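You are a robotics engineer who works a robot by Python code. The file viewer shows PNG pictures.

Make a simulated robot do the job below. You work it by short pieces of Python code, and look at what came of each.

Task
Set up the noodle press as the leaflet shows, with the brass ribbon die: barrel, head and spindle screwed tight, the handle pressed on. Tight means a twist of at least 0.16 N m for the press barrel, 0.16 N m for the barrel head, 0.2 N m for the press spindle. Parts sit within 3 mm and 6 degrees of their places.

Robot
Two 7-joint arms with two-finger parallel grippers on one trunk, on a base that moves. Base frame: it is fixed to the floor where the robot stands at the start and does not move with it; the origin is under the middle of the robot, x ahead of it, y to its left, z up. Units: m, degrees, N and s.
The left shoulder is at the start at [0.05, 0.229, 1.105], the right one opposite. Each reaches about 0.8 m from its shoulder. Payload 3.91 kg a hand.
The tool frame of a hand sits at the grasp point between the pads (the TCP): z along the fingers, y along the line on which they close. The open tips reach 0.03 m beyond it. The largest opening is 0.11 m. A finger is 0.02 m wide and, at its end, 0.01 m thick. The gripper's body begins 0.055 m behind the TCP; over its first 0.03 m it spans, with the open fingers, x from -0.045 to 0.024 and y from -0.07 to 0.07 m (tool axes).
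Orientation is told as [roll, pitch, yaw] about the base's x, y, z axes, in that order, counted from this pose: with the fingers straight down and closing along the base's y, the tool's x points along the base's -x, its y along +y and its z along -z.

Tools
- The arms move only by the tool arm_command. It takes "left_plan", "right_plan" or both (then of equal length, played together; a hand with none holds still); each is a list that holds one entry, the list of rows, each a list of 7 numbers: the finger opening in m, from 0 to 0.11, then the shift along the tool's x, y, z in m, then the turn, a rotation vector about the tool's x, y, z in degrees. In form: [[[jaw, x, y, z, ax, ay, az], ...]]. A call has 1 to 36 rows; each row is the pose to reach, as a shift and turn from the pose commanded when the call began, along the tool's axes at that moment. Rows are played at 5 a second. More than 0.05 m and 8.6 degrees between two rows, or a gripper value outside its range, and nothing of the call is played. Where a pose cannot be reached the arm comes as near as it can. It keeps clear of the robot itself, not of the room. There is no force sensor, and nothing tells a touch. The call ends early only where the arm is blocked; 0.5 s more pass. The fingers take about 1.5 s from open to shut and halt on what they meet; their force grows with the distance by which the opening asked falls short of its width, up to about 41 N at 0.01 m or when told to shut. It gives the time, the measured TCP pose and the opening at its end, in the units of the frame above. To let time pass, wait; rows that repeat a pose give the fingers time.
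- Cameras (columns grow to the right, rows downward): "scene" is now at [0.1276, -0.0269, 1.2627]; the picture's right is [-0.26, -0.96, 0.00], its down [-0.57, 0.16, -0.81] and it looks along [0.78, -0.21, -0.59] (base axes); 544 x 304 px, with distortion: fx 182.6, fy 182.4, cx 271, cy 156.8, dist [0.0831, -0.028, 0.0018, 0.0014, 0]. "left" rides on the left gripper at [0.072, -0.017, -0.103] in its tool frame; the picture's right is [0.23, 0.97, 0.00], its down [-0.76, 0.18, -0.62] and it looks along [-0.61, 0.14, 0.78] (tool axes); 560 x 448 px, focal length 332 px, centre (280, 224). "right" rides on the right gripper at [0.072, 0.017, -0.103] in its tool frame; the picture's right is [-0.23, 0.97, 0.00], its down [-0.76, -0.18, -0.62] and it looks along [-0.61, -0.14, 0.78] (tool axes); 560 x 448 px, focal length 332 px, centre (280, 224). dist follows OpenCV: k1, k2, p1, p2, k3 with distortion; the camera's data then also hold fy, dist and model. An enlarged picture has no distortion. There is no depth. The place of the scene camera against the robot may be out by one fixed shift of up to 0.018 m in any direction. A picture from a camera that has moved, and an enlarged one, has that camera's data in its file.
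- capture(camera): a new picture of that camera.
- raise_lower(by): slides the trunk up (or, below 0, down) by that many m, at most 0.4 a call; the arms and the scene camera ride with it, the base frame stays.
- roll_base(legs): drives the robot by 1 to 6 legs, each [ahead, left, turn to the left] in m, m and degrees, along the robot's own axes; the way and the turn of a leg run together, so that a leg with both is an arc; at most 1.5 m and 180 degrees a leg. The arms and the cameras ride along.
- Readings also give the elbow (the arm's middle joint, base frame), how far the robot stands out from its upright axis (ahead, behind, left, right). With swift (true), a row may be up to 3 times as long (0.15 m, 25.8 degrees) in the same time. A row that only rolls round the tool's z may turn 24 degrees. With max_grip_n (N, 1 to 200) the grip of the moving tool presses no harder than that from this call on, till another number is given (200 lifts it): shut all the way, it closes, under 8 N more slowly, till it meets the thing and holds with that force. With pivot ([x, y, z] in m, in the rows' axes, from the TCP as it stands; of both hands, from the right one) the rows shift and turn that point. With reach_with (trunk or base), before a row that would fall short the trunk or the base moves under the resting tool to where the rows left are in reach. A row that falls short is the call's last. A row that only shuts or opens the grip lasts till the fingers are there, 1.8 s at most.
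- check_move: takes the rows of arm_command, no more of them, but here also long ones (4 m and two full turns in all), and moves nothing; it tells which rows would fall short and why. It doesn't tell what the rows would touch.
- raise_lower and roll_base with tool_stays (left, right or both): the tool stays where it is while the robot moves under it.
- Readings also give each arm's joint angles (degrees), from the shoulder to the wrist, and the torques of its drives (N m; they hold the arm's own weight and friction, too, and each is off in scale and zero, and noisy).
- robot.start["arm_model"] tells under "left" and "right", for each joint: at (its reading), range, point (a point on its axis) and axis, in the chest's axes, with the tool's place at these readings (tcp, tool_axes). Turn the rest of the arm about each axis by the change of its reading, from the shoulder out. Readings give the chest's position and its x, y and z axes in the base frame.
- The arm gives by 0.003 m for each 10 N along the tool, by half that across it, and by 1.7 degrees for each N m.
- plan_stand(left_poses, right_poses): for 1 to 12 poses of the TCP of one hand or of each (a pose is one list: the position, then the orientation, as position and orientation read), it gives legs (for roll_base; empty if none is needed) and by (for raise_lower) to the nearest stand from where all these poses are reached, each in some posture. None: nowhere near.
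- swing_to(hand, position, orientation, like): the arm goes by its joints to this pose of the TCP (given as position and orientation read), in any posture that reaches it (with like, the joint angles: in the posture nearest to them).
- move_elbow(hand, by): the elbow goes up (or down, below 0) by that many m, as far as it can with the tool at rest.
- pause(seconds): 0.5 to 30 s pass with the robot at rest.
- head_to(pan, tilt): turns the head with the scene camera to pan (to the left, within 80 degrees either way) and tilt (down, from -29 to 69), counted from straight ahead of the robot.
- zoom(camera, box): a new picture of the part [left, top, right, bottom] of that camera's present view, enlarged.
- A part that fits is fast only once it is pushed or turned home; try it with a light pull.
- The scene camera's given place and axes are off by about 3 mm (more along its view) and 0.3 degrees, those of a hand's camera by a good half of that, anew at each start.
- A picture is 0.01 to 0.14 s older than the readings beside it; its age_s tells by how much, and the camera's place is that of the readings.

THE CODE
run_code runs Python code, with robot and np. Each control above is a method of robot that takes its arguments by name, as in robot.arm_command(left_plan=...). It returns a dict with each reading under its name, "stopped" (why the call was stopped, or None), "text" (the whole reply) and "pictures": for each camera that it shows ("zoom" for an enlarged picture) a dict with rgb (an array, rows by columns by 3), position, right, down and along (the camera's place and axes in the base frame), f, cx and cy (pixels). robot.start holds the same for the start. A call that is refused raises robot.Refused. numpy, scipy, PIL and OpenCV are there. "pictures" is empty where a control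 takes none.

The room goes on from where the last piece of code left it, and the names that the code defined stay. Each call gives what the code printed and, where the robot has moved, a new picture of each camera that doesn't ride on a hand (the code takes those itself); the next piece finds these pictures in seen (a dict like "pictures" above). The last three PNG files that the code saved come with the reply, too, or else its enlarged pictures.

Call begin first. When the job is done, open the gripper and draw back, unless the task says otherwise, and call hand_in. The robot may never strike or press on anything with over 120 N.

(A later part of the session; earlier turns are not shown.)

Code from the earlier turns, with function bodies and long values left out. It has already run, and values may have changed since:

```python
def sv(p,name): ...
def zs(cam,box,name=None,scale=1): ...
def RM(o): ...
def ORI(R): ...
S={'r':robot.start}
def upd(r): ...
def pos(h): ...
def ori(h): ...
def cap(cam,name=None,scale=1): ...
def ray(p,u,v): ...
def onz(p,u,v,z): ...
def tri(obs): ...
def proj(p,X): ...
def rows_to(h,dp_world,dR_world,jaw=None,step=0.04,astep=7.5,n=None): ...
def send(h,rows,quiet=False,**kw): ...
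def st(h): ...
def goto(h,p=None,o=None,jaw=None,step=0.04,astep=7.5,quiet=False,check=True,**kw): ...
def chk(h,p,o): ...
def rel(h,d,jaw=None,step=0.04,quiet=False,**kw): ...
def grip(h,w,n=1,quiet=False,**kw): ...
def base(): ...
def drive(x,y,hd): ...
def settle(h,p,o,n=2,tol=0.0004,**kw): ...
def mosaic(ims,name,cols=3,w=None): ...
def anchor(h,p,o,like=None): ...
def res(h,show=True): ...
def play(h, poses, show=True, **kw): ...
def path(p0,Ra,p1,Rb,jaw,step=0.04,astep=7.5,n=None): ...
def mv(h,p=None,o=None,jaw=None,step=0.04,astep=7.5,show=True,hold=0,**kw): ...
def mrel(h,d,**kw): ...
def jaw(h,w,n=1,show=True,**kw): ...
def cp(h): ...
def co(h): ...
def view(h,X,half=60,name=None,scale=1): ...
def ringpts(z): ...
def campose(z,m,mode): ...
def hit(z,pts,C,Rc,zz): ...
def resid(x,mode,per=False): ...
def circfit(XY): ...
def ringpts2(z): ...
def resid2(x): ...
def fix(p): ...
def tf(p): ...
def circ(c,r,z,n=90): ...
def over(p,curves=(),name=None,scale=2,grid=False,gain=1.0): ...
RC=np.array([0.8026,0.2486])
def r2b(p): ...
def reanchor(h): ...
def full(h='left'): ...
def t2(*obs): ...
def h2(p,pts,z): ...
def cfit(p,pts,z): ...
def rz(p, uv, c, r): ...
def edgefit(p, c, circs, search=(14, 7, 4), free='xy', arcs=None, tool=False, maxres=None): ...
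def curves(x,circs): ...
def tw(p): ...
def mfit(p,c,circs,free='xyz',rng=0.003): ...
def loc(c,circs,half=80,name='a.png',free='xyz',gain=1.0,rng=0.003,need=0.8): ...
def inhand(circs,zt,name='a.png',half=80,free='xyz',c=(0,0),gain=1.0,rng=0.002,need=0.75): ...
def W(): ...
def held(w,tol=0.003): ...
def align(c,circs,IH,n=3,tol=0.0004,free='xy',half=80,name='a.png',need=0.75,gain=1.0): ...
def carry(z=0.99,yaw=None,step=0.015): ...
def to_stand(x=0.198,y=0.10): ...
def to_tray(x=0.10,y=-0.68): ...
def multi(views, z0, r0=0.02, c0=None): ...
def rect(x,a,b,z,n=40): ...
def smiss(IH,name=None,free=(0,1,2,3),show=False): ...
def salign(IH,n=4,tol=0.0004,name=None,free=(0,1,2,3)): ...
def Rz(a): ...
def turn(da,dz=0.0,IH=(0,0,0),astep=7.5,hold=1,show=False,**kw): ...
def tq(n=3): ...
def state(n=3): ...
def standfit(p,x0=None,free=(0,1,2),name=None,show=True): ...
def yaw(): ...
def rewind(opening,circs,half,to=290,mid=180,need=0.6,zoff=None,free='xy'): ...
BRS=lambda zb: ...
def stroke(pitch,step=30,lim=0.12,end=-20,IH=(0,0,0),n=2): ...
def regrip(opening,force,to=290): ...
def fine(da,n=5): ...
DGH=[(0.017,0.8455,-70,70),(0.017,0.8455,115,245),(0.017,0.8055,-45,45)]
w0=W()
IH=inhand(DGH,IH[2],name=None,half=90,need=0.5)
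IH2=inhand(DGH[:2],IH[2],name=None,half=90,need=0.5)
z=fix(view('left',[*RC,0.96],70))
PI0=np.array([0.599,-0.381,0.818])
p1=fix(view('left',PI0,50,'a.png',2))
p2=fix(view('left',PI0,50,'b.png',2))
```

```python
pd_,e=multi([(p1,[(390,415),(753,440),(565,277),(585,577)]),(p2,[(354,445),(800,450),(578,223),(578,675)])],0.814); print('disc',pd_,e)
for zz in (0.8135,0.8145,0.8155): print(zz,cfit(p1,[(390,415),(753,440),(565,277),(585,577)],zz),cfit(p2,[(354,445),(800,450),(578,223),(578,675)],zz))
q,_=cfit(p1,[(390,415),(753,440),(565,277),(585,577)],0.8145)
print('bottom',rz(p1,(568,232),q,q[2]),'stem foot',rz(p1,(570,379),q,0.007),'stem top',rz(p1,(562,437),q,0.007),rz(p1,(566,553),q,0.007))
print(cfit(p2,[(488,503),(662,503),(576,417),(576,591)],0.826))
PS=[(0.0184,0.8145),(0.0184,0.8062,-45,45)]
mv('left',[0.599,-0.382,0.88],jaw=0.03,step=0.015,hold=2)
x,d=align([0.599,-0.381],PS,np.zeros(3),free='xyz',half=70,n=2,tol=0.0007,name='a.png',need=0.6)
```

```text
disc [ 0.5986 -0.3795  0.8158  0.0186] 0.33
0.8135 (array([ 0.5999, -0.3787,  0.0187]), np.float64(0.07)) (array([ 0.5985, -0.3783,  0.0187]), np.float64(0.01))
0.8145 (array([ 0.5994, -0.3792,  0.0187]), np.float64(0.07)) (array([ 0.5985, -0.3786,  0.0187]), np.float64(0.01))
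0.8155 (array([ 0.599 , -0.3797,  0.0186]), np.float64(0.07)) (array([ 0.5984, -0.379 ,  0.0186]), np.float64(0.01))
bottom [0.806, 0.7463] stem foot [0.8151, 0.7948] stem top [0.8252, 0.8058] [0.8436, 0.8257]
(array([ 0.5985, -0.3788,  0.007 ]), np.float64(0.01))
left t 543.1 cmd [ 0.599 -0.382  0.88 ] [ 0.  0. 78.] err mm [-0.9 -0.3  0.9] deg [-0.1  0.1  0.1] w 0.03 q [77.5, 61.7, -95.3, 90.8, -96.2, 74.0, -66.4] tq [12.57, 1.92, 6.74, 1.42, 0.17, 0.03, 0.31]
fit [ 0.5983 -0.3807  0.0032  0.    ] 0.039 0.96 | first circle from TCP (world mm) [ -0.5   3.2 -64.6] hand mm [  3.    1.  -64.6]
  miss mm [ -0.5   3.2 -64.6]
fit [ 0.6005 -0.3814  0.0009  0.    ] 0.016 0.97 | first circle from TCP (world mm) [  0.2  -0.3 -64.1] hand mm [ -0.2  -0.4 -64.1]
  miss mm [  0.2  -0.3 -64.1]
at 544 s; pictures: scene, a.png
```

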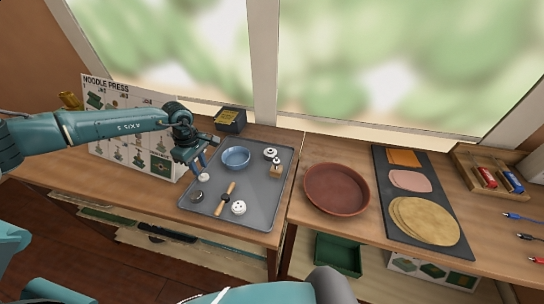

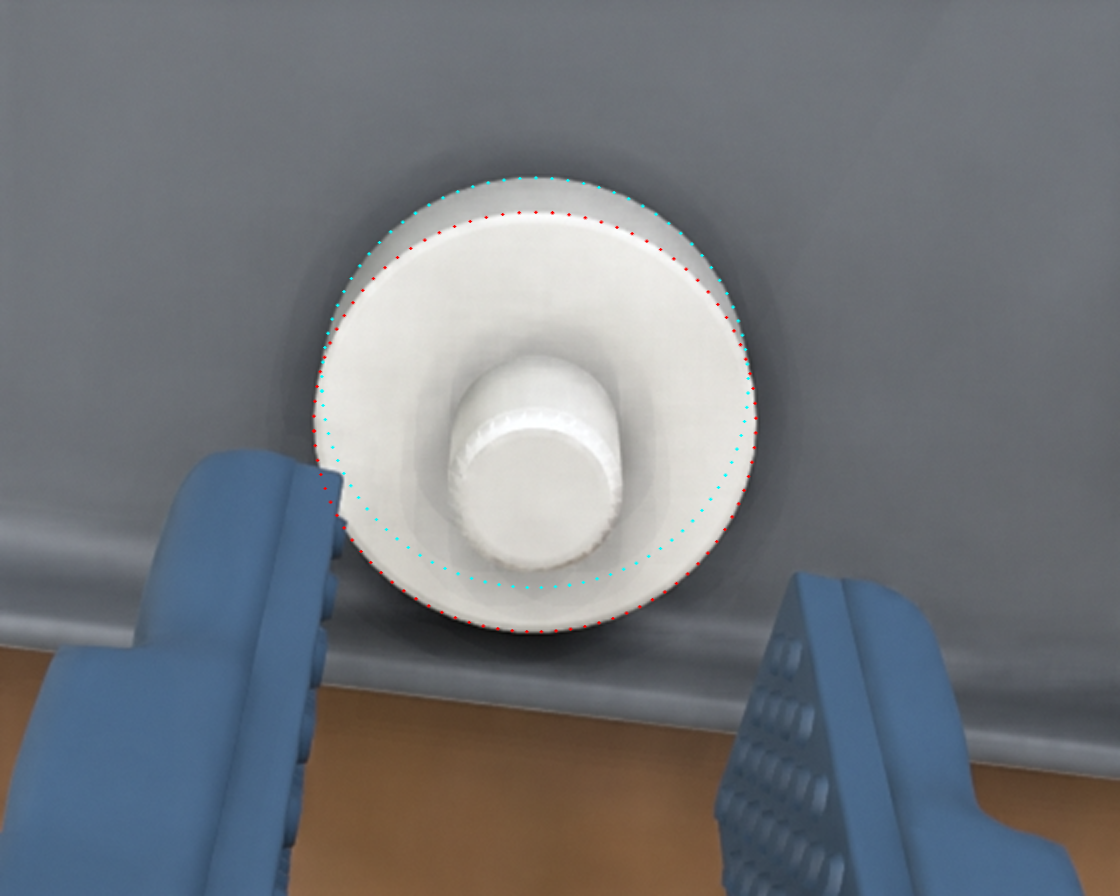

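```python
PS=[(0.0186,0.8152,-65,65),(0.0186,0.8152,125,235),(0.0186,0.8068,-45,45)]
mrel('left',[0,0.0005,-0.028],step=0.007,hold=2)
x,off=loc([0.5995,-0.380],PS,name=None,need=0.6,half=70)
mrel('left',[off[0],off[1],off[2]+0.0308],step=0.003,hold=2)
x,off=loc(x,PS,name=None,need=0.6,half=70)
jaw('left',0.0,n=2,max_grip_n=22)
mrel('left',[0,0,0.012],step=0.004,hold=1)
IH=inhand(PS,-0.031,name='a.png',half=70,need=0.6); w0=W()
```

```text
left t 545.3 cmd [ 0.5985 -0.3783  0.852 ] [ 0.  0. 78.] err mm [-0.6 -2.3  0.5] deg [0.  0.1 0.1] w 0.03 q [74.5, 60.6, -96.0, 88.4, -97.3, 70.5, -67.3] tq [11.98, 2.43, 6.72, 1.22, 0.28, -0.04, 0.31]
fit [ 0.5991 -0.3806  0.0004  0.    ] 0.033 0.98 | first circle from TCP (world mm) [ -0.    0.2 -38.6] hand mm [  0.2   0.  -38.6]
left t 546.4 cmd [ 0.5984 -0.3781  0.8442] [ 0.  0. 78.] err mm [-0.2 -0.7  0.9] deg [-0.   0.3  0.1] w 0.03 q [73.6, 60.2, -96.2, 87.6, -97.7, 69.5, -67.4] tq [11.63, 2.09, 5.89, 1.58, 0.39, -0.12, 0.28]
fit [ 0.5982 -0.381  -0.0001  0.    ] 0.037 0.97 | first circle from TCP (world mm) [  0.3  -0.7 -30.2] hand mm [ -0.6  -0.5 -30.2]
left t 548.0 cmd [ 0.5984 -0.3781  0.8442] [ 0.  0. 78.] err mm [-0.8 -0.   1.5] deg [ 0.1 -0.1  0.2] w 0.0127 q [73.5, 60.3, -96.2, 87.9, -97.9, 69.3, -67.2] tq [10.82, 1.69, 5.38, 1.3, 0.32, 0.08, 0.25]
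left t 549.0 cmd [ 0.5984 -0.3781  0.8562] [ 0.  0. 78.] err mm [-0.6  0.9  1.6] deg [ 0.1 -0.2  0.2] w 0.0127 q [74.6, 61.1, -95.6, 89.0, -97.5, 70.9, -67.2] tq [12.66, 2.35, 6.62, 1.13, 0.35, 0.18, 0.22]
in hand (mm) [ -0.13   0.2  -30.48   0.  ] 0.071 0.82 w 0.0127
at 549 s; pictures: scene, a.png
```

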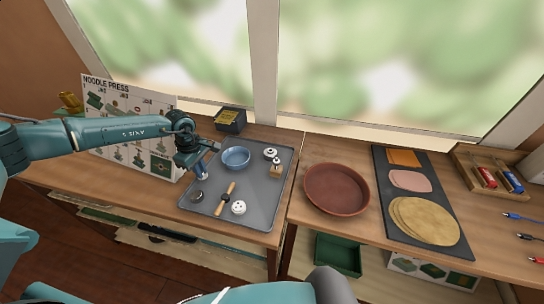

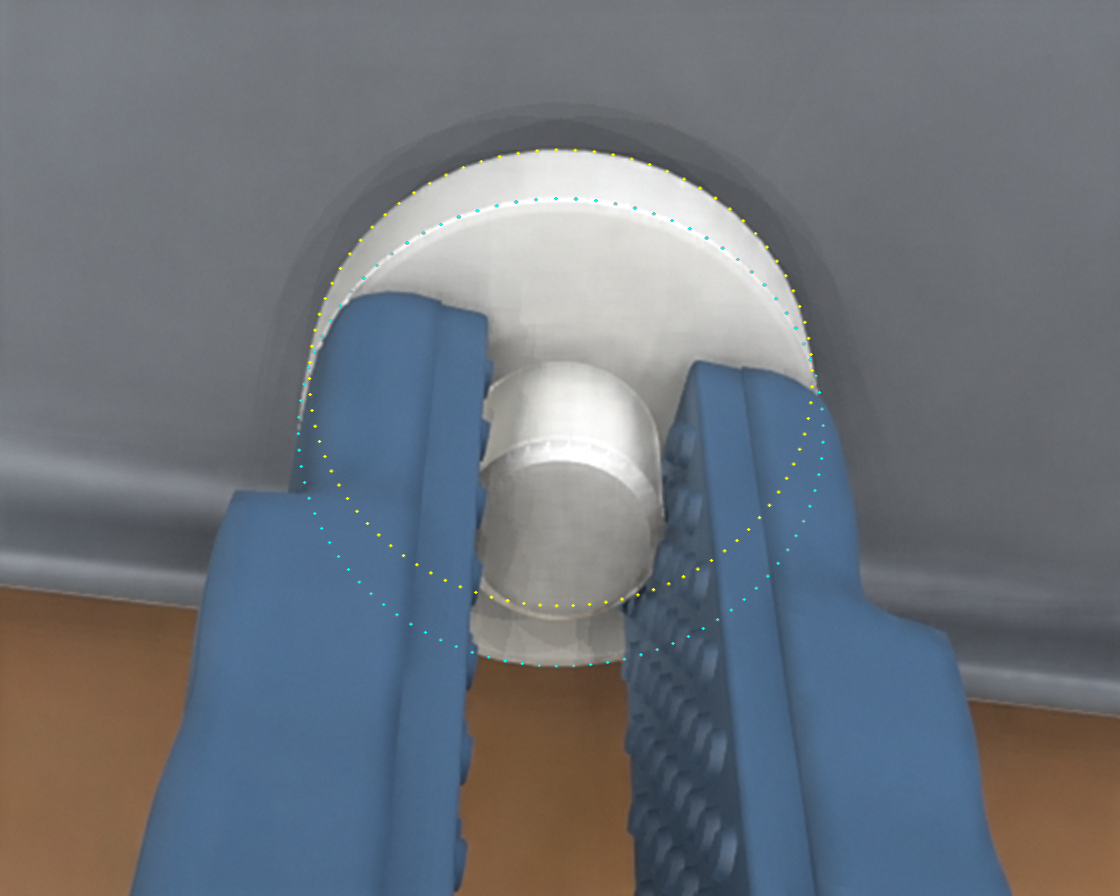

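```python
mv('left',[*cp('left')[:2],0.90],step=0.012,show=False); mv('left',[0.56,-0.44,0.96],step=0.015,show=False)
carry(0.97); held(w0); to_stand(); held(w0)
mv('left',[0.68,0.25,1.04],[0,0,0],step=0.015,astep=5,show=False); held(w0)
mv('left',[*RC,1.04],step=0.015,hold=2); held(w0)
PSH=[(0.0186,0.8152,-55,55),(0.0186,0.8152,165,195),(0.0186,0.8068,-60,60)]
IH=inhand(PSH,IH[2],name='b.png',half=70,need=0.5)
d,x=smiss(IH)
BTN=[(0.0237,0.970,-80,80),(0.0342,0.9213,-90,90)]
x,d=align(RC,BTN,IH,n=1,half=80,name='a.png',need=0.6,free='xyz')
```

```text
base [ 0.1715  0.1214 -5.    ] None t 562.2 out [0.449, 0.295, 0.519, 0.581]
base [ 0.1998  0.1001 -5.1   ] None t 563.4 out [0.45, 0.295, 0.519, 0.581]
left t 563.9 cmd [0.6071 0.2576 0.9711] [ 0.   0.  78.2] err mm [ 0.7 -0.4  0.3] deg [ 0.   0.1 -0. ] w 0.0127 q [81.1, 51.7, -88.1, 118.4, -97.3, 88.1, -29.9] tq [11.36, 0.52, 6.65, 0.92, 0.19, 0.11, 0.23]
chest [0.1994, 0.0998, 1.2044]
left t 570.9 cmd [0.8026 0.2486 1.04  ] [0. 0. 0.] err mm [ 0.8 -0.3  2.2] deg [-0.1 -0.1 -0.1] w 0.0127 q [89.7, 28.2, -84.0, 63.9, -92.9, 95.1, -139.6] tq [17.36, 0.89, 6.19, 1.41, 0.14, -0.06, 0.28]
in hand (mm) [  0.09   0.22 -30.68   0.  ] 0.095 0.91 w 0.0127
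  stand yaw -1.26 centre [0.8021 0.2477] miss mm [0.6 0.7] TCP over plate 144.9 cmd 143.5
fit [0.8024 0.2479 0.0007 0.    ] 0.07 0.92 | first circle from TCP (world mm) [  1.    1.1 -71.2] hand mm [  0.7   1.  -71.2]
  miss mm [  0.8   0.8 -40.5]
at 571 s; pictures: scene, b.png, a.png
```

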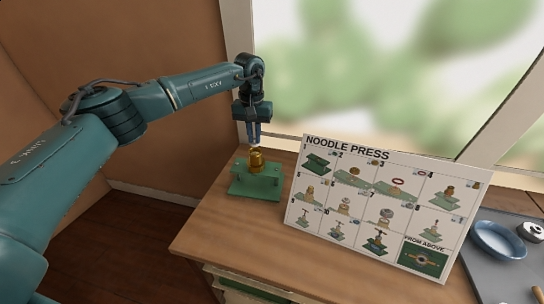

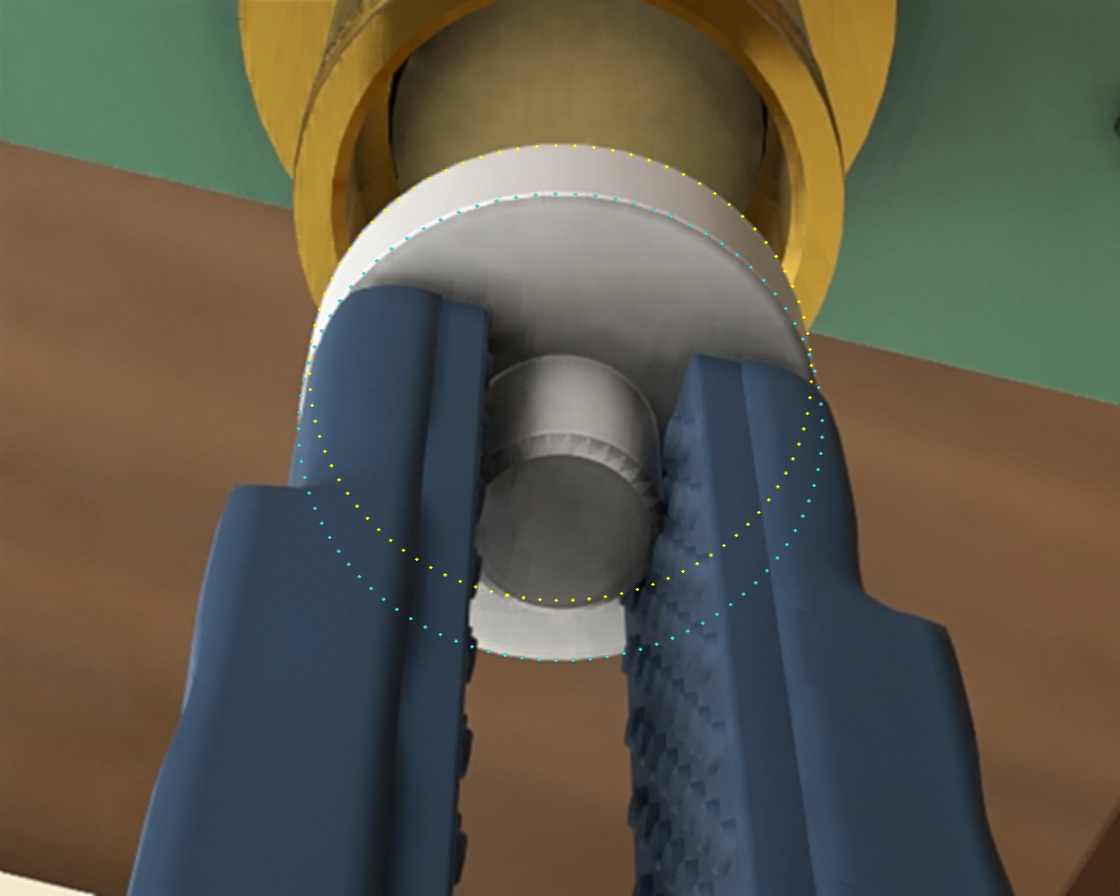

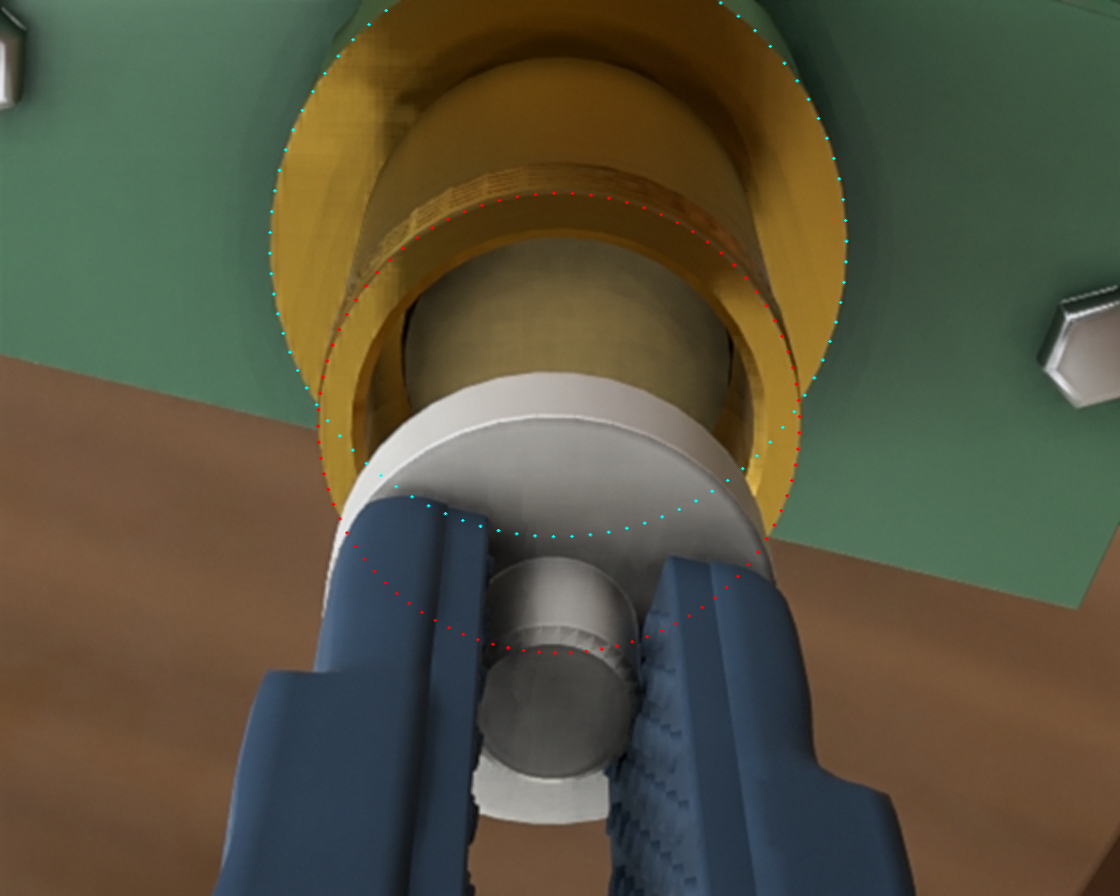

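```python
IH=np.array([0.0,0.0002,-0.0306])
mrel('left',[0.0006,0.0006,0],show=False); mv('left',[*cp('left')[:2],1.012],step=0.007,hold=1,show=False); salign(IH,n=5,tol=0.0004)
mrel('left',[0,0,-0.006],step=0.0015,hold=1); d,x=smiss(IH); IH2=inhand(PSH,IH[2],name=None,half=70,need=0.4)
mrel('left',[0,0,-0.005],step=0.0015,hold=1); d,x=smiss(IH); IH2=inhand(PSH[:2],IH[2],name='a.png',half=70,need=0.3)
```

```text
stand yaw -1.13 centre [0.803  0.2473] miss mm [-0.8 -0.1] TCP over plate 116.2 cmd 115.5
  stand yaw -1.14 centre [0.8029 0.2487] miss mm [0.2 0.2] TCP over plate 115.0 cmd 115.5
left t 574.6 cmd [0.8026 0.2491 1.006 ] [0. 0. 0.] err mm [-0.6  1.7  0.7] deg [-0.1  0.  -0.1] w 0.0127 q [86.5, 28.2, -85.0, 63.7, -94.3, 91.6, -139.8] tq [17.04, 0.63, 6.42, 0.57, 0.22, 0.06, 0.27]
  stand yaw -1.21 centre [0.8023 0.2475] miss mm [-0.8  0. ] TCP over plate 109.7 cmd 109.5
in hand (mm) [  1.78   0.55 -31.71   0.  ] 0.075 0.78 w 0.0127
left t 575.8 cmd [0.8026 0.2491 1.001 ] [0. 0. 0.] err mm [ 1.4 -0.4  1.7] deg [-0.1 -0.1 -0.1] w 0.0127 q [86.0, 28.3, -85.2, 63.8, -94.5, 91.0, -139.8] tq [16.77, 0.67, 6.13, 1.18, 0.24, 0.03, 0.27]
  stand yaw -1.22 centre [0.8027 0.2472] miss mm [-0.6  0.1] TCP over plate 104.4 cmd 104.5
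in hand (mm) [  0.14   0.18 -30.77   0.  ] 0.001 1.0 w 0.0127
at 576 s; pictures: scene, a.png
```

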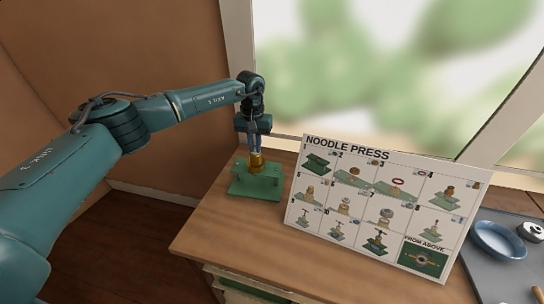

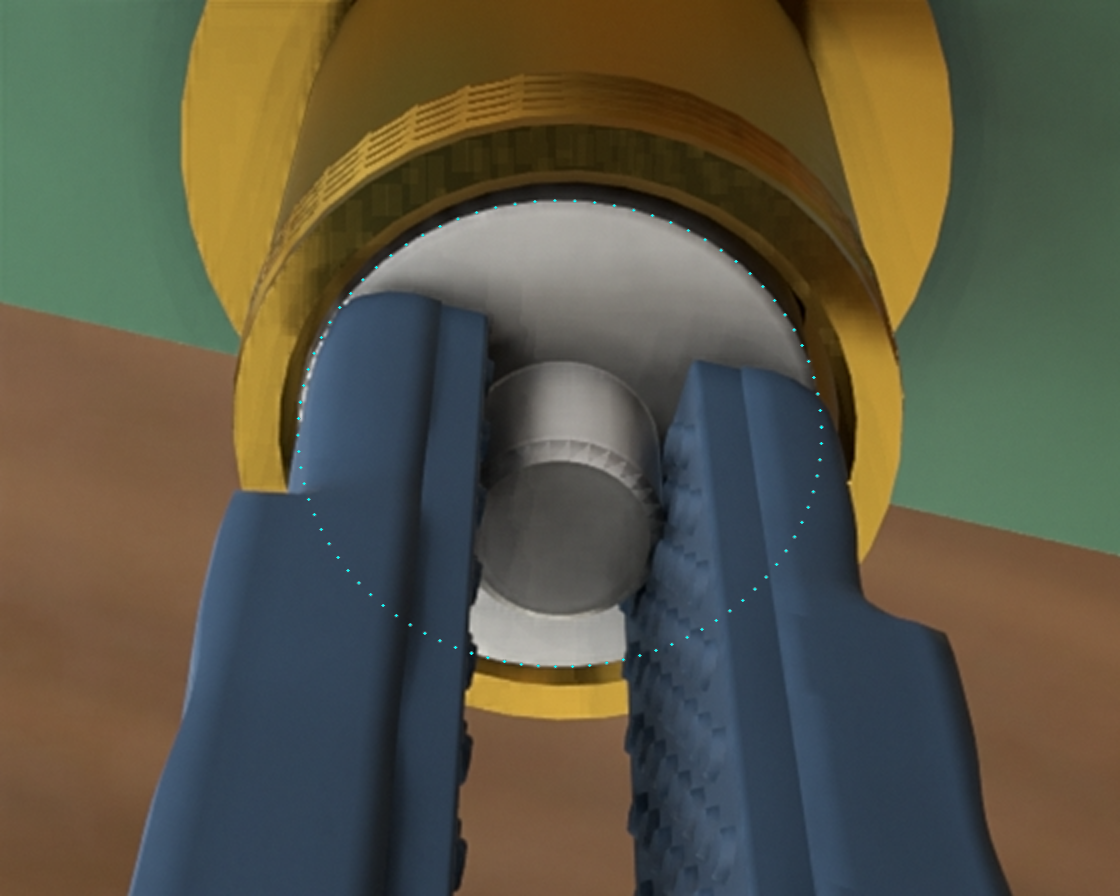

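```python
jaw('left',0.024,n=2); mrel('left',[0,0,0.03],step=0.01,show=False); mv('left',jaw=0.07,hold=3,show=False)
z=fix(view('left',[*RC,0.965],70))
xb,e,fr=mfit(z,RC,[(0.0237,0.970,50,310),(0.0342,0.9213,-90,90)],'xyz'); print(xb,e,fr)
xp,e,fr=mfit(z,RC,[(0.0186,0.9662,110,250),(0.007,0.9772,100,260)],'xyz'); print(xp,e,fr)
over(z,curves(xb,[(0.0237,0.970),(0.0186,0.9662),(0.007,0.9772),(0.007,0.9662)]),'a.png',gain=1.2)
mv('left',[0.74,0.25,1.04],[0,-25,0],hold=2)
z=fix(view('left',[*RC,0.965],60)); xb,e,fr=mfit(z,RC,[(0.0237,0.970,-130,130)],'xyz'); print(xb,e,fr)
over(z,curves(xb,[(0.0237,0.970),(0.0186,0.9662),(0.007,0.9772),(0.007,0.9662)]),'b.png');
```

```text
left t 576.6 cmd [0.8026 0.2491 1.001 ] [0. 0. 0.] err mm [ 1.1 -0.2  2.2] deg [-0.1  0.  -0.1] w 0.0236 q [86.0, 28.3, -85.2, 63.8, -94.5, 91.1, -139.8] tq [16.86, 0.64, 5.97, 0.87, 0.25, -0.08, 0.25]
[0.8036 0.2483 0.0008 0.    ] 0.038 0.99
[0.804  0.2486 0.0022 0.    ] 0.034 0.92
left t 580.7 cmd [0.74 0.25 1.04] [ -0. -25.   0.] err mm [-0.1  0.9 -0.9] deg [-0.2 -0.3  0. ] w 0.0703 q [89.3, 46.7, -87.8, 106.7, -112.8, 81.2, -113.5] tq [13.26, 0.0, 7.25, 0.25, -0.05, 0.03, 0.2]
[ 0.8045  0.2484 -0.0005  0.    ] 0.025 0.92
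at 581 s; pictures: scene, a.png, b.png
```

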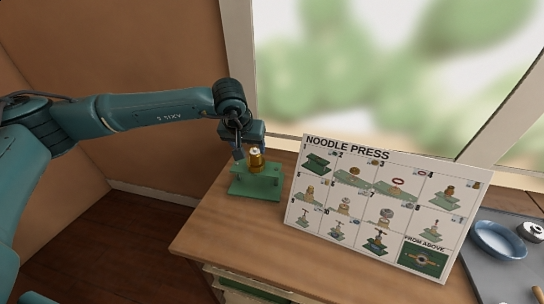

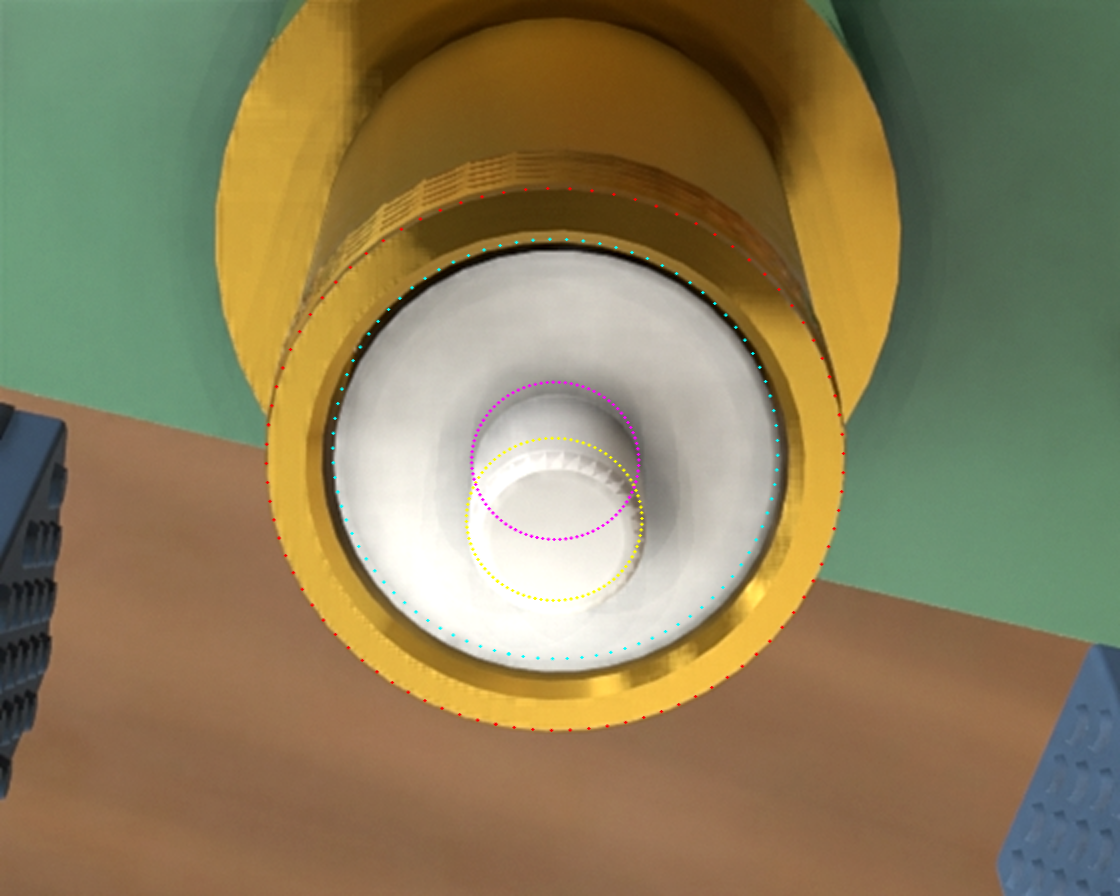

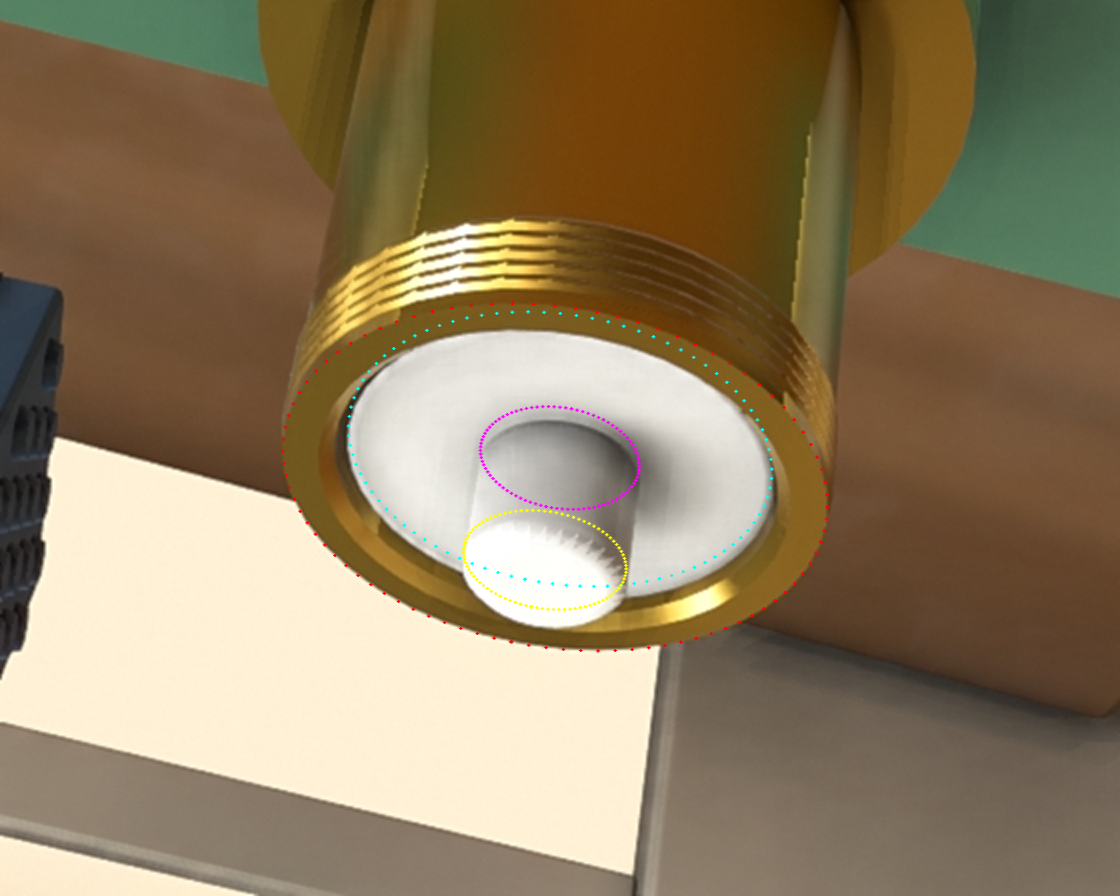

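```python
mv('left',[*RC,1.04],[0,0,0],show=False); jaw('left',0.0,show=False)
mv('left',[*RC,1.014],step=0.007,hold=1,show=False); smiss(np.zeros(3))
for i in range(5):
    mrel('left',[0,0,-0.0015],hold=1,show=False); t,a=state(2); smiss(np.zeros(3))
    if t[0]<14.6: break
mrel('left',[0,0,0.025],step=0.008,show=False); mv('left',jaw=0.07,hold=4,show=False)
z=fix(view('left',[*RC,0.965],70))
xb,e,fr=mfit(z,RC,[(0.0237,0.970,50,310),(0.0342,0.9213,-90,90)],'xyz'); print(xb,e,fr)
xp,e,fr=mfit(z,RC,[(0.0186,0.9672,110,250),(0.007,0.9782,100,260)],'xyz'); print(xp,e,fr)
over(z,curves(xb,[(0.0237,0.970),(0.0186,0.9676),(0.007,0.9786),(0.007,0.9676)]),'a.png',gain=1.2);
```

```text
stand yaw -1.25 centre [0.8014 0.2492] miss mm [-0.7  1.1] TCP over plate 117.0 cmd 117.5
yaw 0.0 q7 -139.8 err [ 0.9 -0.6 -0.9] [-0.   0.3  0. ] tq [17.3   0.58  6.33  0.88  0.29  0.1   0.26] w 0.0
  stand yaw -1.21 centre [0.8028 0.2488] miss mm [-0.7  1.4] TCP over plate 115.8 cmd 116.0
yaw 0.0 q7 -139.9 err [0.8 0.8 0.3] [-0.   0.3  0. ] tq [16.99  0.64  5.94  0.98  0.29  0.08  0.26] w 0.0
  stand yaw -1.13 centre [0.8038 0.248 ] miss mm [-0.1  0.5] TCP over plate 115.1 cmd 114.5
yaw 0.0 q7 -139.8 err [ 0.7 -0.1  0.9] [-0.   0.3  0. ] tq [15.6   0.5   5.58  1.18  0.23  0.06  0.29] w 0.0
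  stand yaw -1.11 centre [0.8034 0.2476] miss mm [-0.4  0.2] TCP over plate 114.1 cmd 113.0
yaw 0.0 q7 -139.9 err [0.6 0.2 2.4] [-0.1  0.1 -0.1] tq [14.51  0.85  5.18  0.48  0.2   0.22  0.24] w 0.0
  stand yaw -1.13 centre [0.8033 0.2476] miss mm [-0.3 -0.1] TCP over plate 114.0 cmd 111.5
[0.8028 0.249  0.0011 0.    ] 0.036 0.98
[0.8033 0.2496 0.0009 0.    ] 0.043 0.86
at 594 s; pictures: scene, a.png
```

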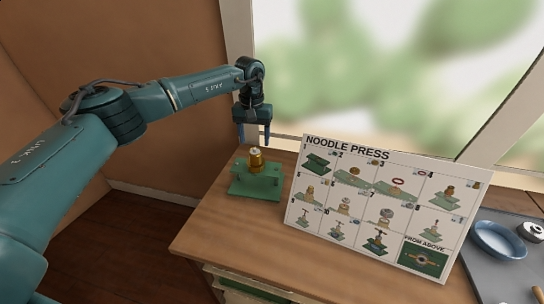

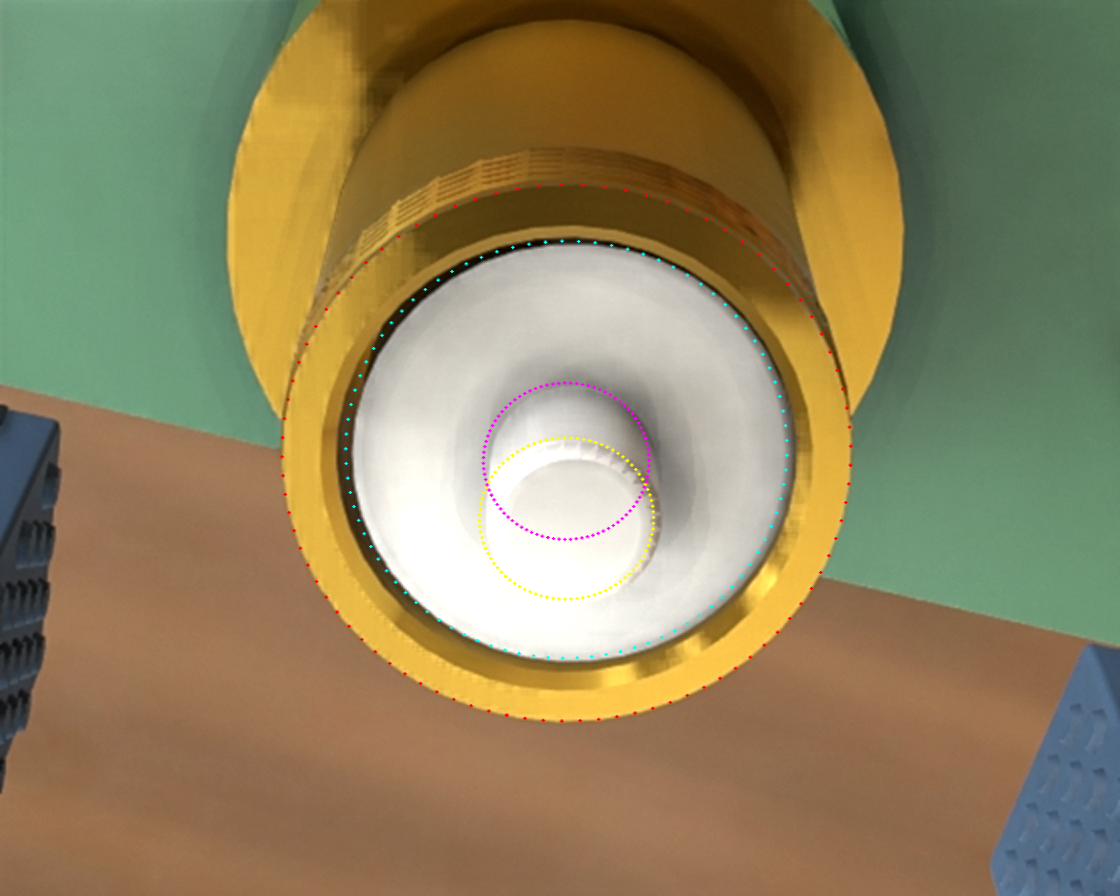

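```python
mv('left',[0.70,0.25,1.04],show=False); carry(1.02,step=0.04); to_tray(0.12,-0.79)
def rl(by):
    r=upd(robot.raise_lower(by=by)); print('chest',r['chest position'],r['stopped']); reanchor('left')
mv('left',[0.62,-0.60,1.06],[0,0,0],show=False); rl(-0.07)
print(chk('left',[0.749,-0.601,0.84],[0,0,0]))
mv('left',[0.735,-0.601,0.95],[0,0,0],jaw=0.08,hold=2)
HD=[(0.0268,0.8322),(0.0129,0.8423),(0.0075,0.8423)]
h1=fix(view('left',[0.749,-0.601,0.832],70,'a.png',2)); over(fix(h1['full']),[],'b.png')
for c in HD: print(c,edgefit(h1,[0.749,-0.601],[c],free='xyr'))
```

```text
base [ 0.1822  0.102  -4.9   ] None t 597.6 out [0.438, 0.295, 0.524, 0.581]
base [ 0.1102 -0.7662 -3.8   ] None t 605.5 out [0.438, 0.295, 0.524, 0.582]
base [ 0.1251 -0.7913 -3.8   ] None t 606.2 out [0.439, 0.295, 0.521, 0.585]
left t 607.0 cmd [ 0.529  -0.6207  1.0192] [0.  0.  1.2] err mm [-0.7 -0.1  0.1] deg [0.1 0.  0.1] w 0.0702 q [85.2, 52.2, -83.8, 119.0, -91.4, 93.5, -108.5] tq [11.65, 0.41, 6.27, 0.69, 0.28, 0.03, 0.22]
chest [0.1252, -0.7897, 1.2071]
chest [0.1242, -0.7904, 1.1355] None
left t 611.6 cmd [ 0.6196 -0.6003  0.9894] [ 0.   0.  -0.2] err mm [0.1 0.5 0.1] deg [0. 0. 0.] w 0.0702 q [89.8, 46.0, -82.0, 96.9, -89.2, 97.9, -125.6] tq [14.21, 1.08, 7.32, 0.46, 0.27, 0.1, 0.27]
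every row is in reach
left t 613.0 cmd [ 0.735 -0.601  0.95 ] [ 0.  0. -0.] err mm [-2.1  1.3  0.5] deg [ 0.   0.1 -0.2] w 0.0803 q [87.5, 29.6, -84.1, 60.9, -94.1, 93.1, -145.5] tq [17.9, 0.88, 5.87, 1.03, 0.2, -0.05, 0.36]
(0.0268, 0.8322) (array([ 0.7488, -0.6014,  0.    ,  0.0001]), 0.025, 1.0)
(0.0129, 0.8423) (array([ 0.7486, -0.6014,  0.    ,  0.    ]), 0.025, 0.97)
(0.0075, 0.8423) (array([ 0.7487, -0.6014,  0.    ,  0.    ]), 0.018, 1.0)
at 613 s; pictures: scene, a.png, b.png
```

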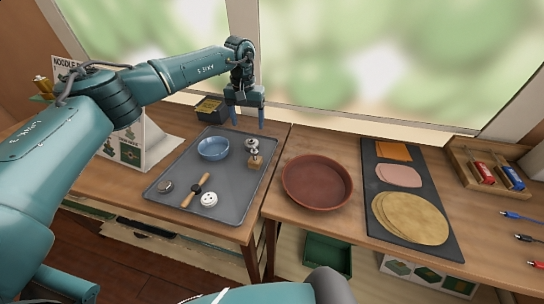

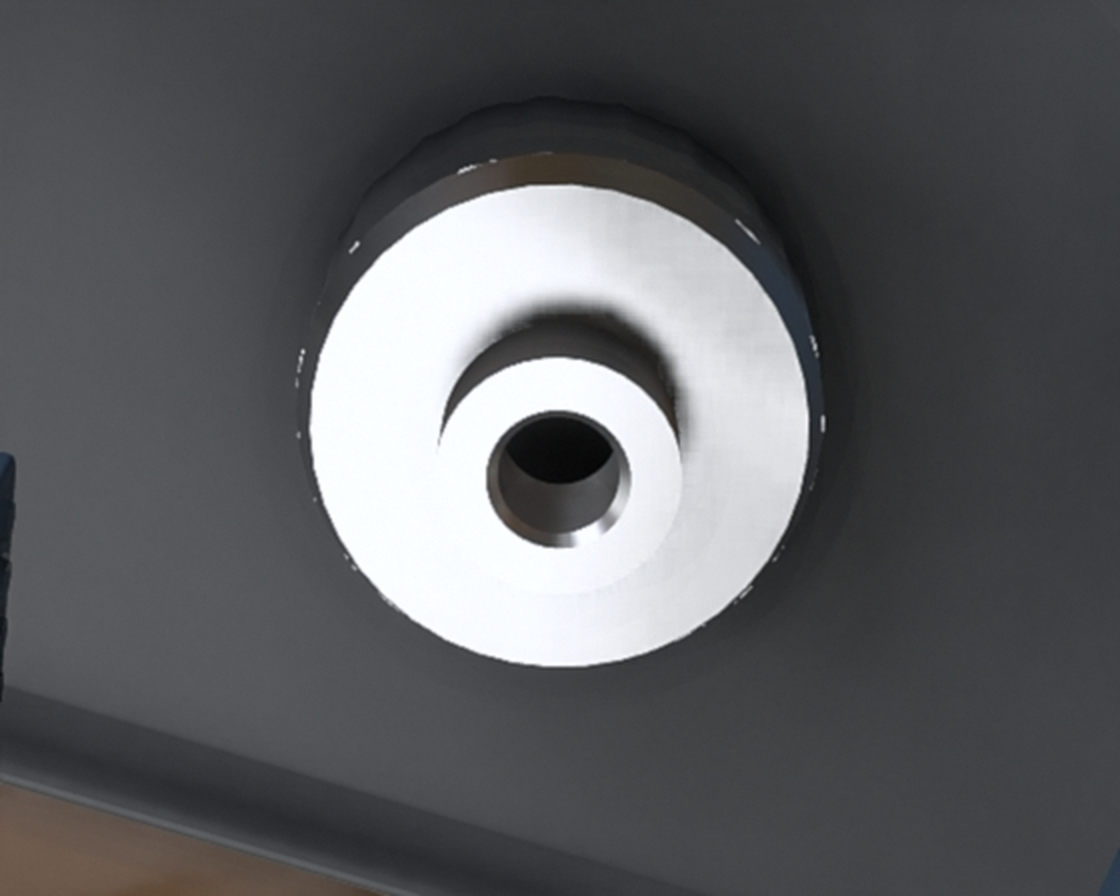

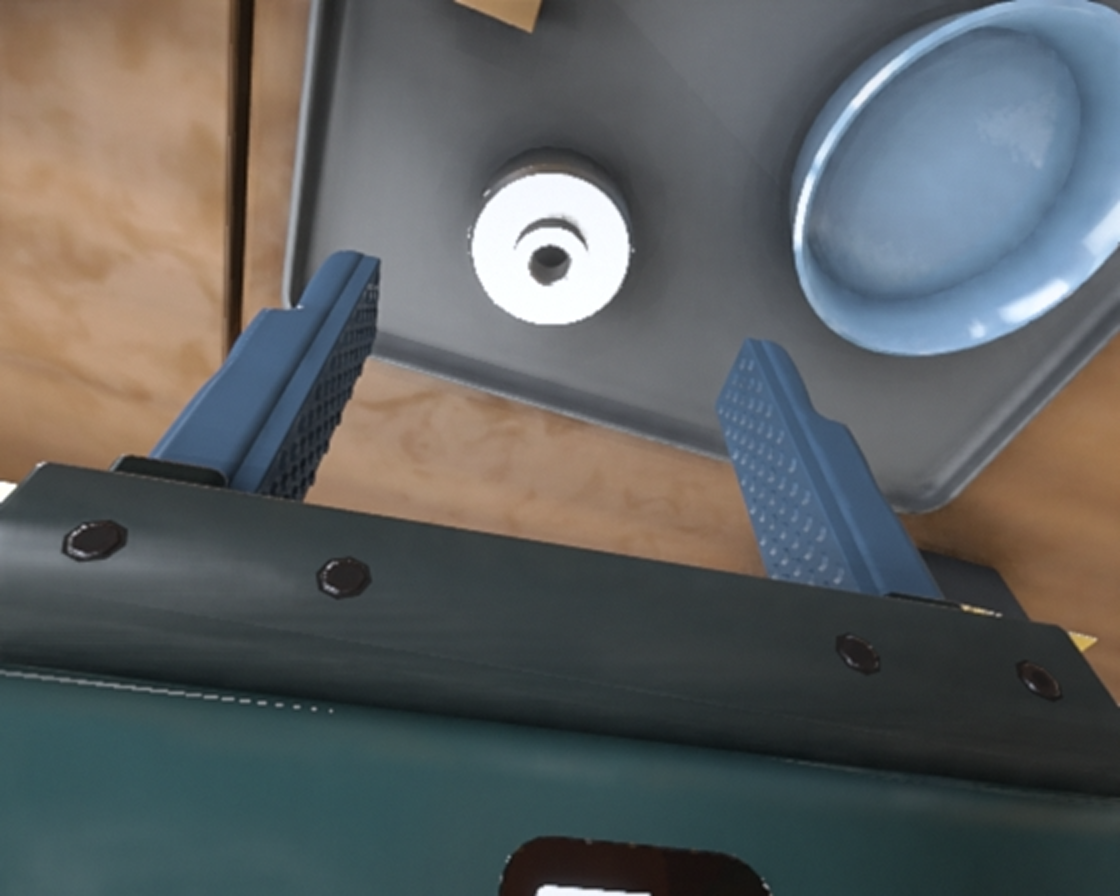

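```python
HD=[(0.0269,0.8322),(0.0129,0.8423,-80,80),(0.0075,0.8423)]
mv('left',[0.7487,-0.6014,0.87],step=0.015,hold=2)
x,off=loc([0.7487,-0.6014],HD,name=None,half=85,need=0.7)
mrel('left',[off[0],off[1],off[2]+0.007],step=0.008,hold=2)
x,d=align(x,HD,np.zeros(3),free='xyz',half=100,n=3,tol=0.0005,name='b.png',need=0.7)
jaw('left',0.0,n=2,max_grip_n=35)
mrel('left',[0,0,0.012],step=0.004,hold=1)
HDH=[(0.0269,0.8322,-70,70),(0.0269,0.8322,120,240),(0.0129,0.8423,-80,80),(0.0075,0.8423)]
IH=inhand(HDH,d[2],name='a.png',half=100,need=0.6); w0=W()
```

```text
left t 614.6 cmd [ 0.7487 -0.6014  0.87  ] [ 0.  0. -0.] err mm [ 1.1  1.6 -0.5] deg [ 0.   0.  -0.2] w 0.0803 q [80.6, 25.3, -86.0, 51.5, -96.7, 84.6, -150.3] tq [18.09, 1.25, 5.91, 1.72, 0.18, 0.09, 0.27]
fit [ 0.7511 -0.6005 -0.0002  0.    ] 0.058 0.98 | first circle from TCP (world mm) [  0.9  -0.7 -37.8] hand mm [  0.8  -0.7 -37.8]
left t 616.0 cmd [ 0.7496 -0.6021  0.8392] [ 0.  0. -0.] err mm [ 1.  -0.4  0. ] deg [ 0.   0.  -0.2] w 0.0803 q [77.9, 23.7, -86.6, 48.8, -97.4, 81.6, -151.3] tq [17.87, 1.47, 5.12, 1.3, 0.15, 0.17, 0.28]
fit [ 0.7505 -0.6013 -0.0004  0.    ] 0.073 0.9 | first circle from TCP (world mm) [ 0.7  2.1 -8.5] hand mm [ 0.7  2.1 -8.5]
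  miss mm [ 0.7  2.1 -8.5]
fit [ 0.7508 -0.6017  0.0001  0.    ] 0.055 0.93 | first circle from TCP (world mm) [ 0.2 -0.5 -8.4] hand mm [ 0.2 -0.5 -8.4]
  miss mm [ 0.2 -0.5 -8.4]
fit [ 0.7508 -0.6017  0.      0.    ] 0.053 0.92 | first circle from TCP (world mm) [ 0.2 -0.2 -8.5] hand mm [ 0.2 -0.2 -8.5]
  miss mm [ 0.2 -0.2 -8.5]
left t 618.3 cmd [ 0.7505 -0.6004  0.8392] [ 0.  0. -0.] err mm [-0.1  1.2 -0.7] deg [-0.  -0.1 -0.2] w 0.0574 q [77.9, 23.8, -86.6, 48.5, -97.4, 81.5, -151.6] tq [17.57, 0.9, 5.32, 1.45, 0.31, -0.05, 0.3]
left t 619.3 cmd [ 0.7505 -0.6004  0.8512] [ 0.  0. -0.] err mm [1.3 0.7 0.1] deg [-0.  -0.1 -0.2] w 0.0573 q [79.0, 24.1, -86.4, 49.3, -97.1, 82.7, -151.3] tq [18.82, 0.73, 5.95, 1.33, 0.33, 0.11, 0.19]
in hand (mm) [ 0.15  0.05 -7.84  0.  ] 0.085 0.89 w 0.0573
at 619 s; pictures: scene, b.png, a.png
```

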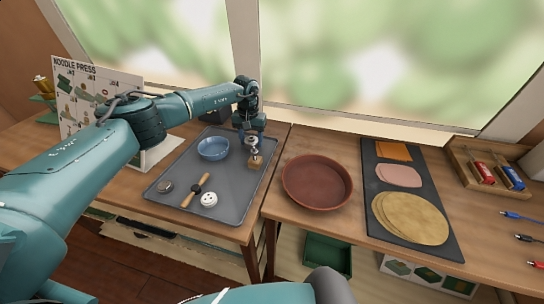

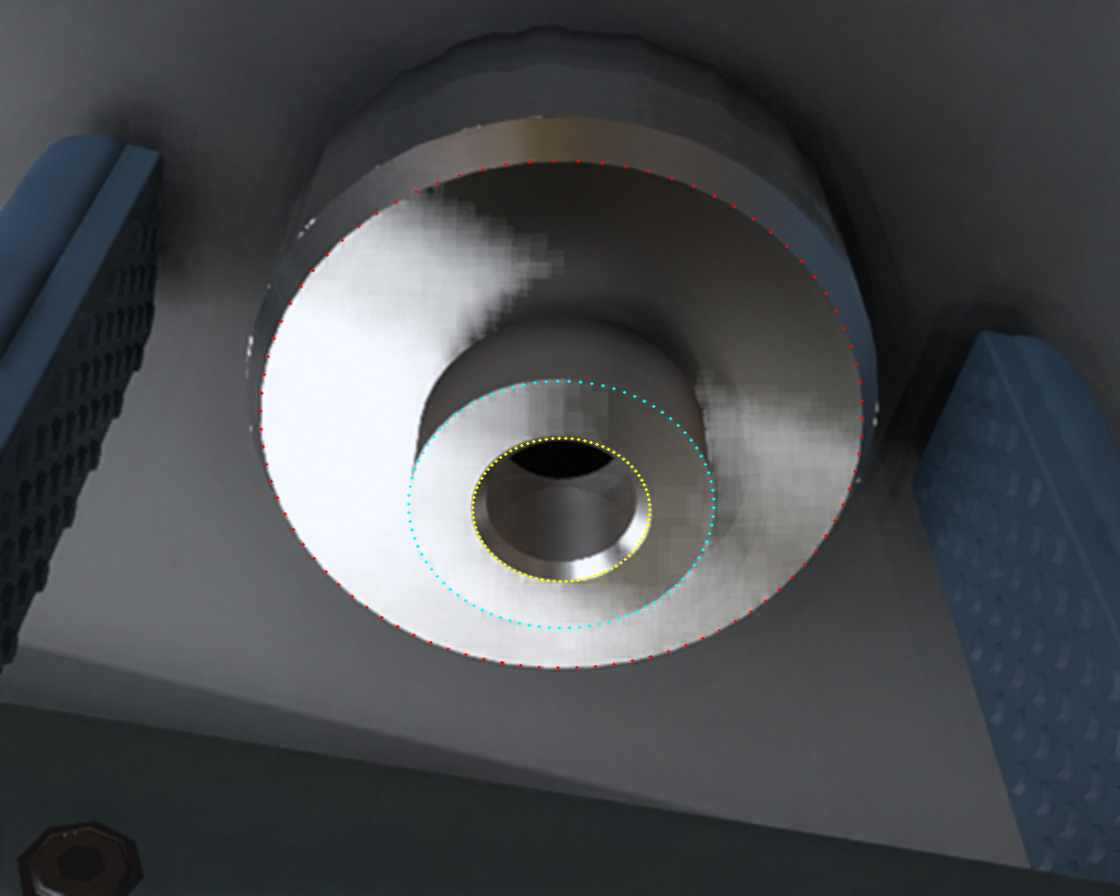

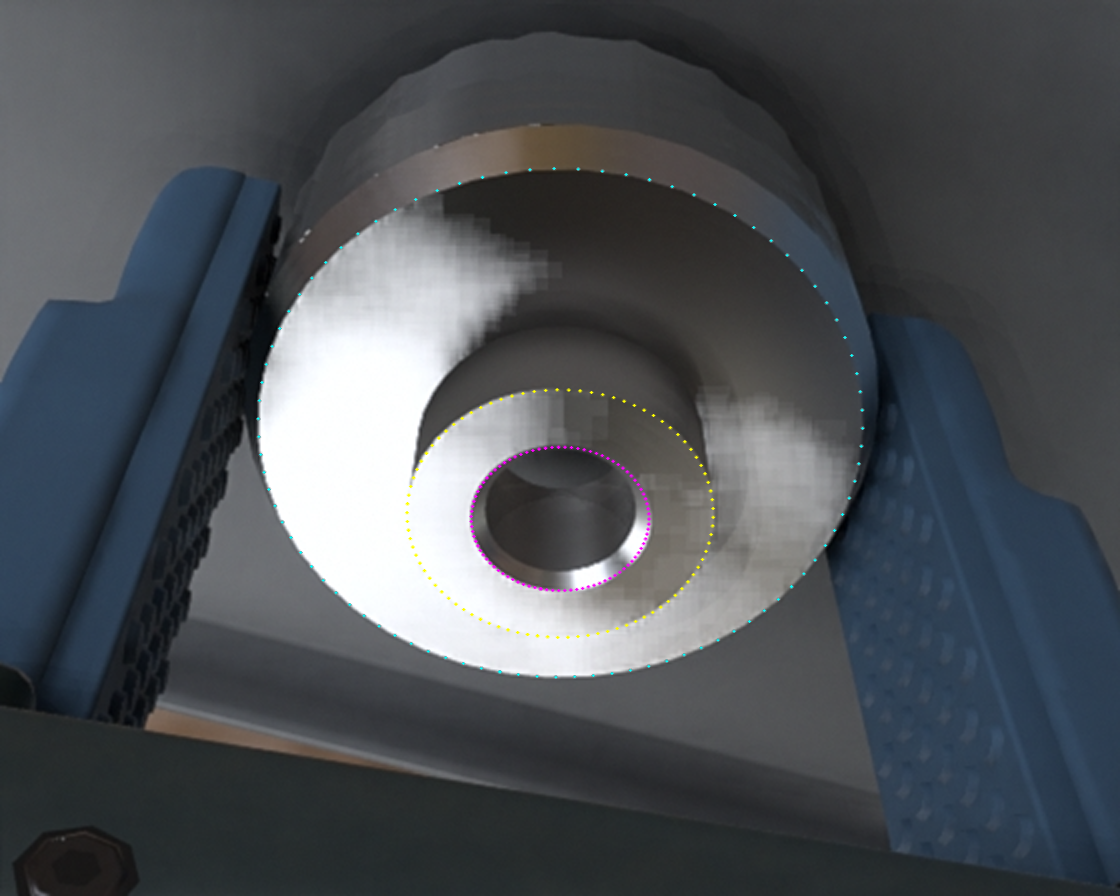

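```python
mv('left',[*cp('left')[:2],0.96],step=0.015,show=False); mv('left',[0.62,-0.56,0.96],step=0.015,show=False); held(w0)
carry(0.93); rl(0.07); held(w0); to_stand(); held(w0)
mv('left',[0.68,0.25,1.05],[0,0,60],step=0.015,astep=5,show=False); held(w0)
mv('left',[*RC,1.045],[0,0,120],step=0.015,astep=6,show=False); mv('left',None,[0,0,180],hold=2); held(w0)
IH=inhand(HDH,IH[2],name='b.png',half=100,need=0.5)
d=salign(IH,n=2,name='a.png')
```

```text
chest [0.1242, -0.7907, 1.2054] None
left t 627.5 cmd [ 0.5302 -0.6147  0.9997] [ 0.   0.  -0.2] err mm [-0.1  0.7 -0.3] deg [0. 0. 0.] w 0.0573 q [82.1, 53.1, -83.9, 118.8, -94.3, 92.1, -111.3] tq [12.48, 0.75, 7.48, 1.34, 0.29, 0.08, 0.23]
base [ 0.1618  0.0952 -2.7   ] None t 635.5 out [0.439, 0.295, 0.527, 0.58]
base [ 0.1999  0.0984 -2.9   ] None t 636.7 out [0.44, 0.295, 0.526, 0.581]
left t 637.2 cmd [0.6019 0.2813 0.9983] [0.  0.  0.7] err mm [ 0.8 -0.8  0.8] deg [-0.2 -0.   0. ] w 0.0573 q [80.6, 52.7, -82.3, 118.7, -95.0, 92.8, -111.1] tq [11.85, 0.6, 6.98, 1.14, 0.21, -0.06, 0.26]
chest [0.2002, 0.1019, 1.2061]
left t 646.5 cmd [0.8026 0.2486 1.045 ] [  0.   0. 180.] err mm [2.3 0.5 0. ] deg [-0.1  0.1 -0.1] w 0.0573 q [86.9, 23.1, -77.5, 59.4, -98.1, 98.2, 38.0] tq [19.07, 0.37, 6.41, 1.69, 0.23, 0.19, 0.28]
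in hand (mm) [ 0.27  0.1  -7.94  0.  ] 0.081 0.91 w 0.0573
  stand yaw -1.05 centre [0.8025 0.249 ] miss mm [-0.9  0.5] TCP over plate 147.3 cmd 148.5
  stand yaw -1.21 centre [0.8016 0.2492] miss mm [ 0.3 -0.3] TCP over plate 147.3 cmd 148.5
at 647 s; pictures: scene, b.png, a.png
```

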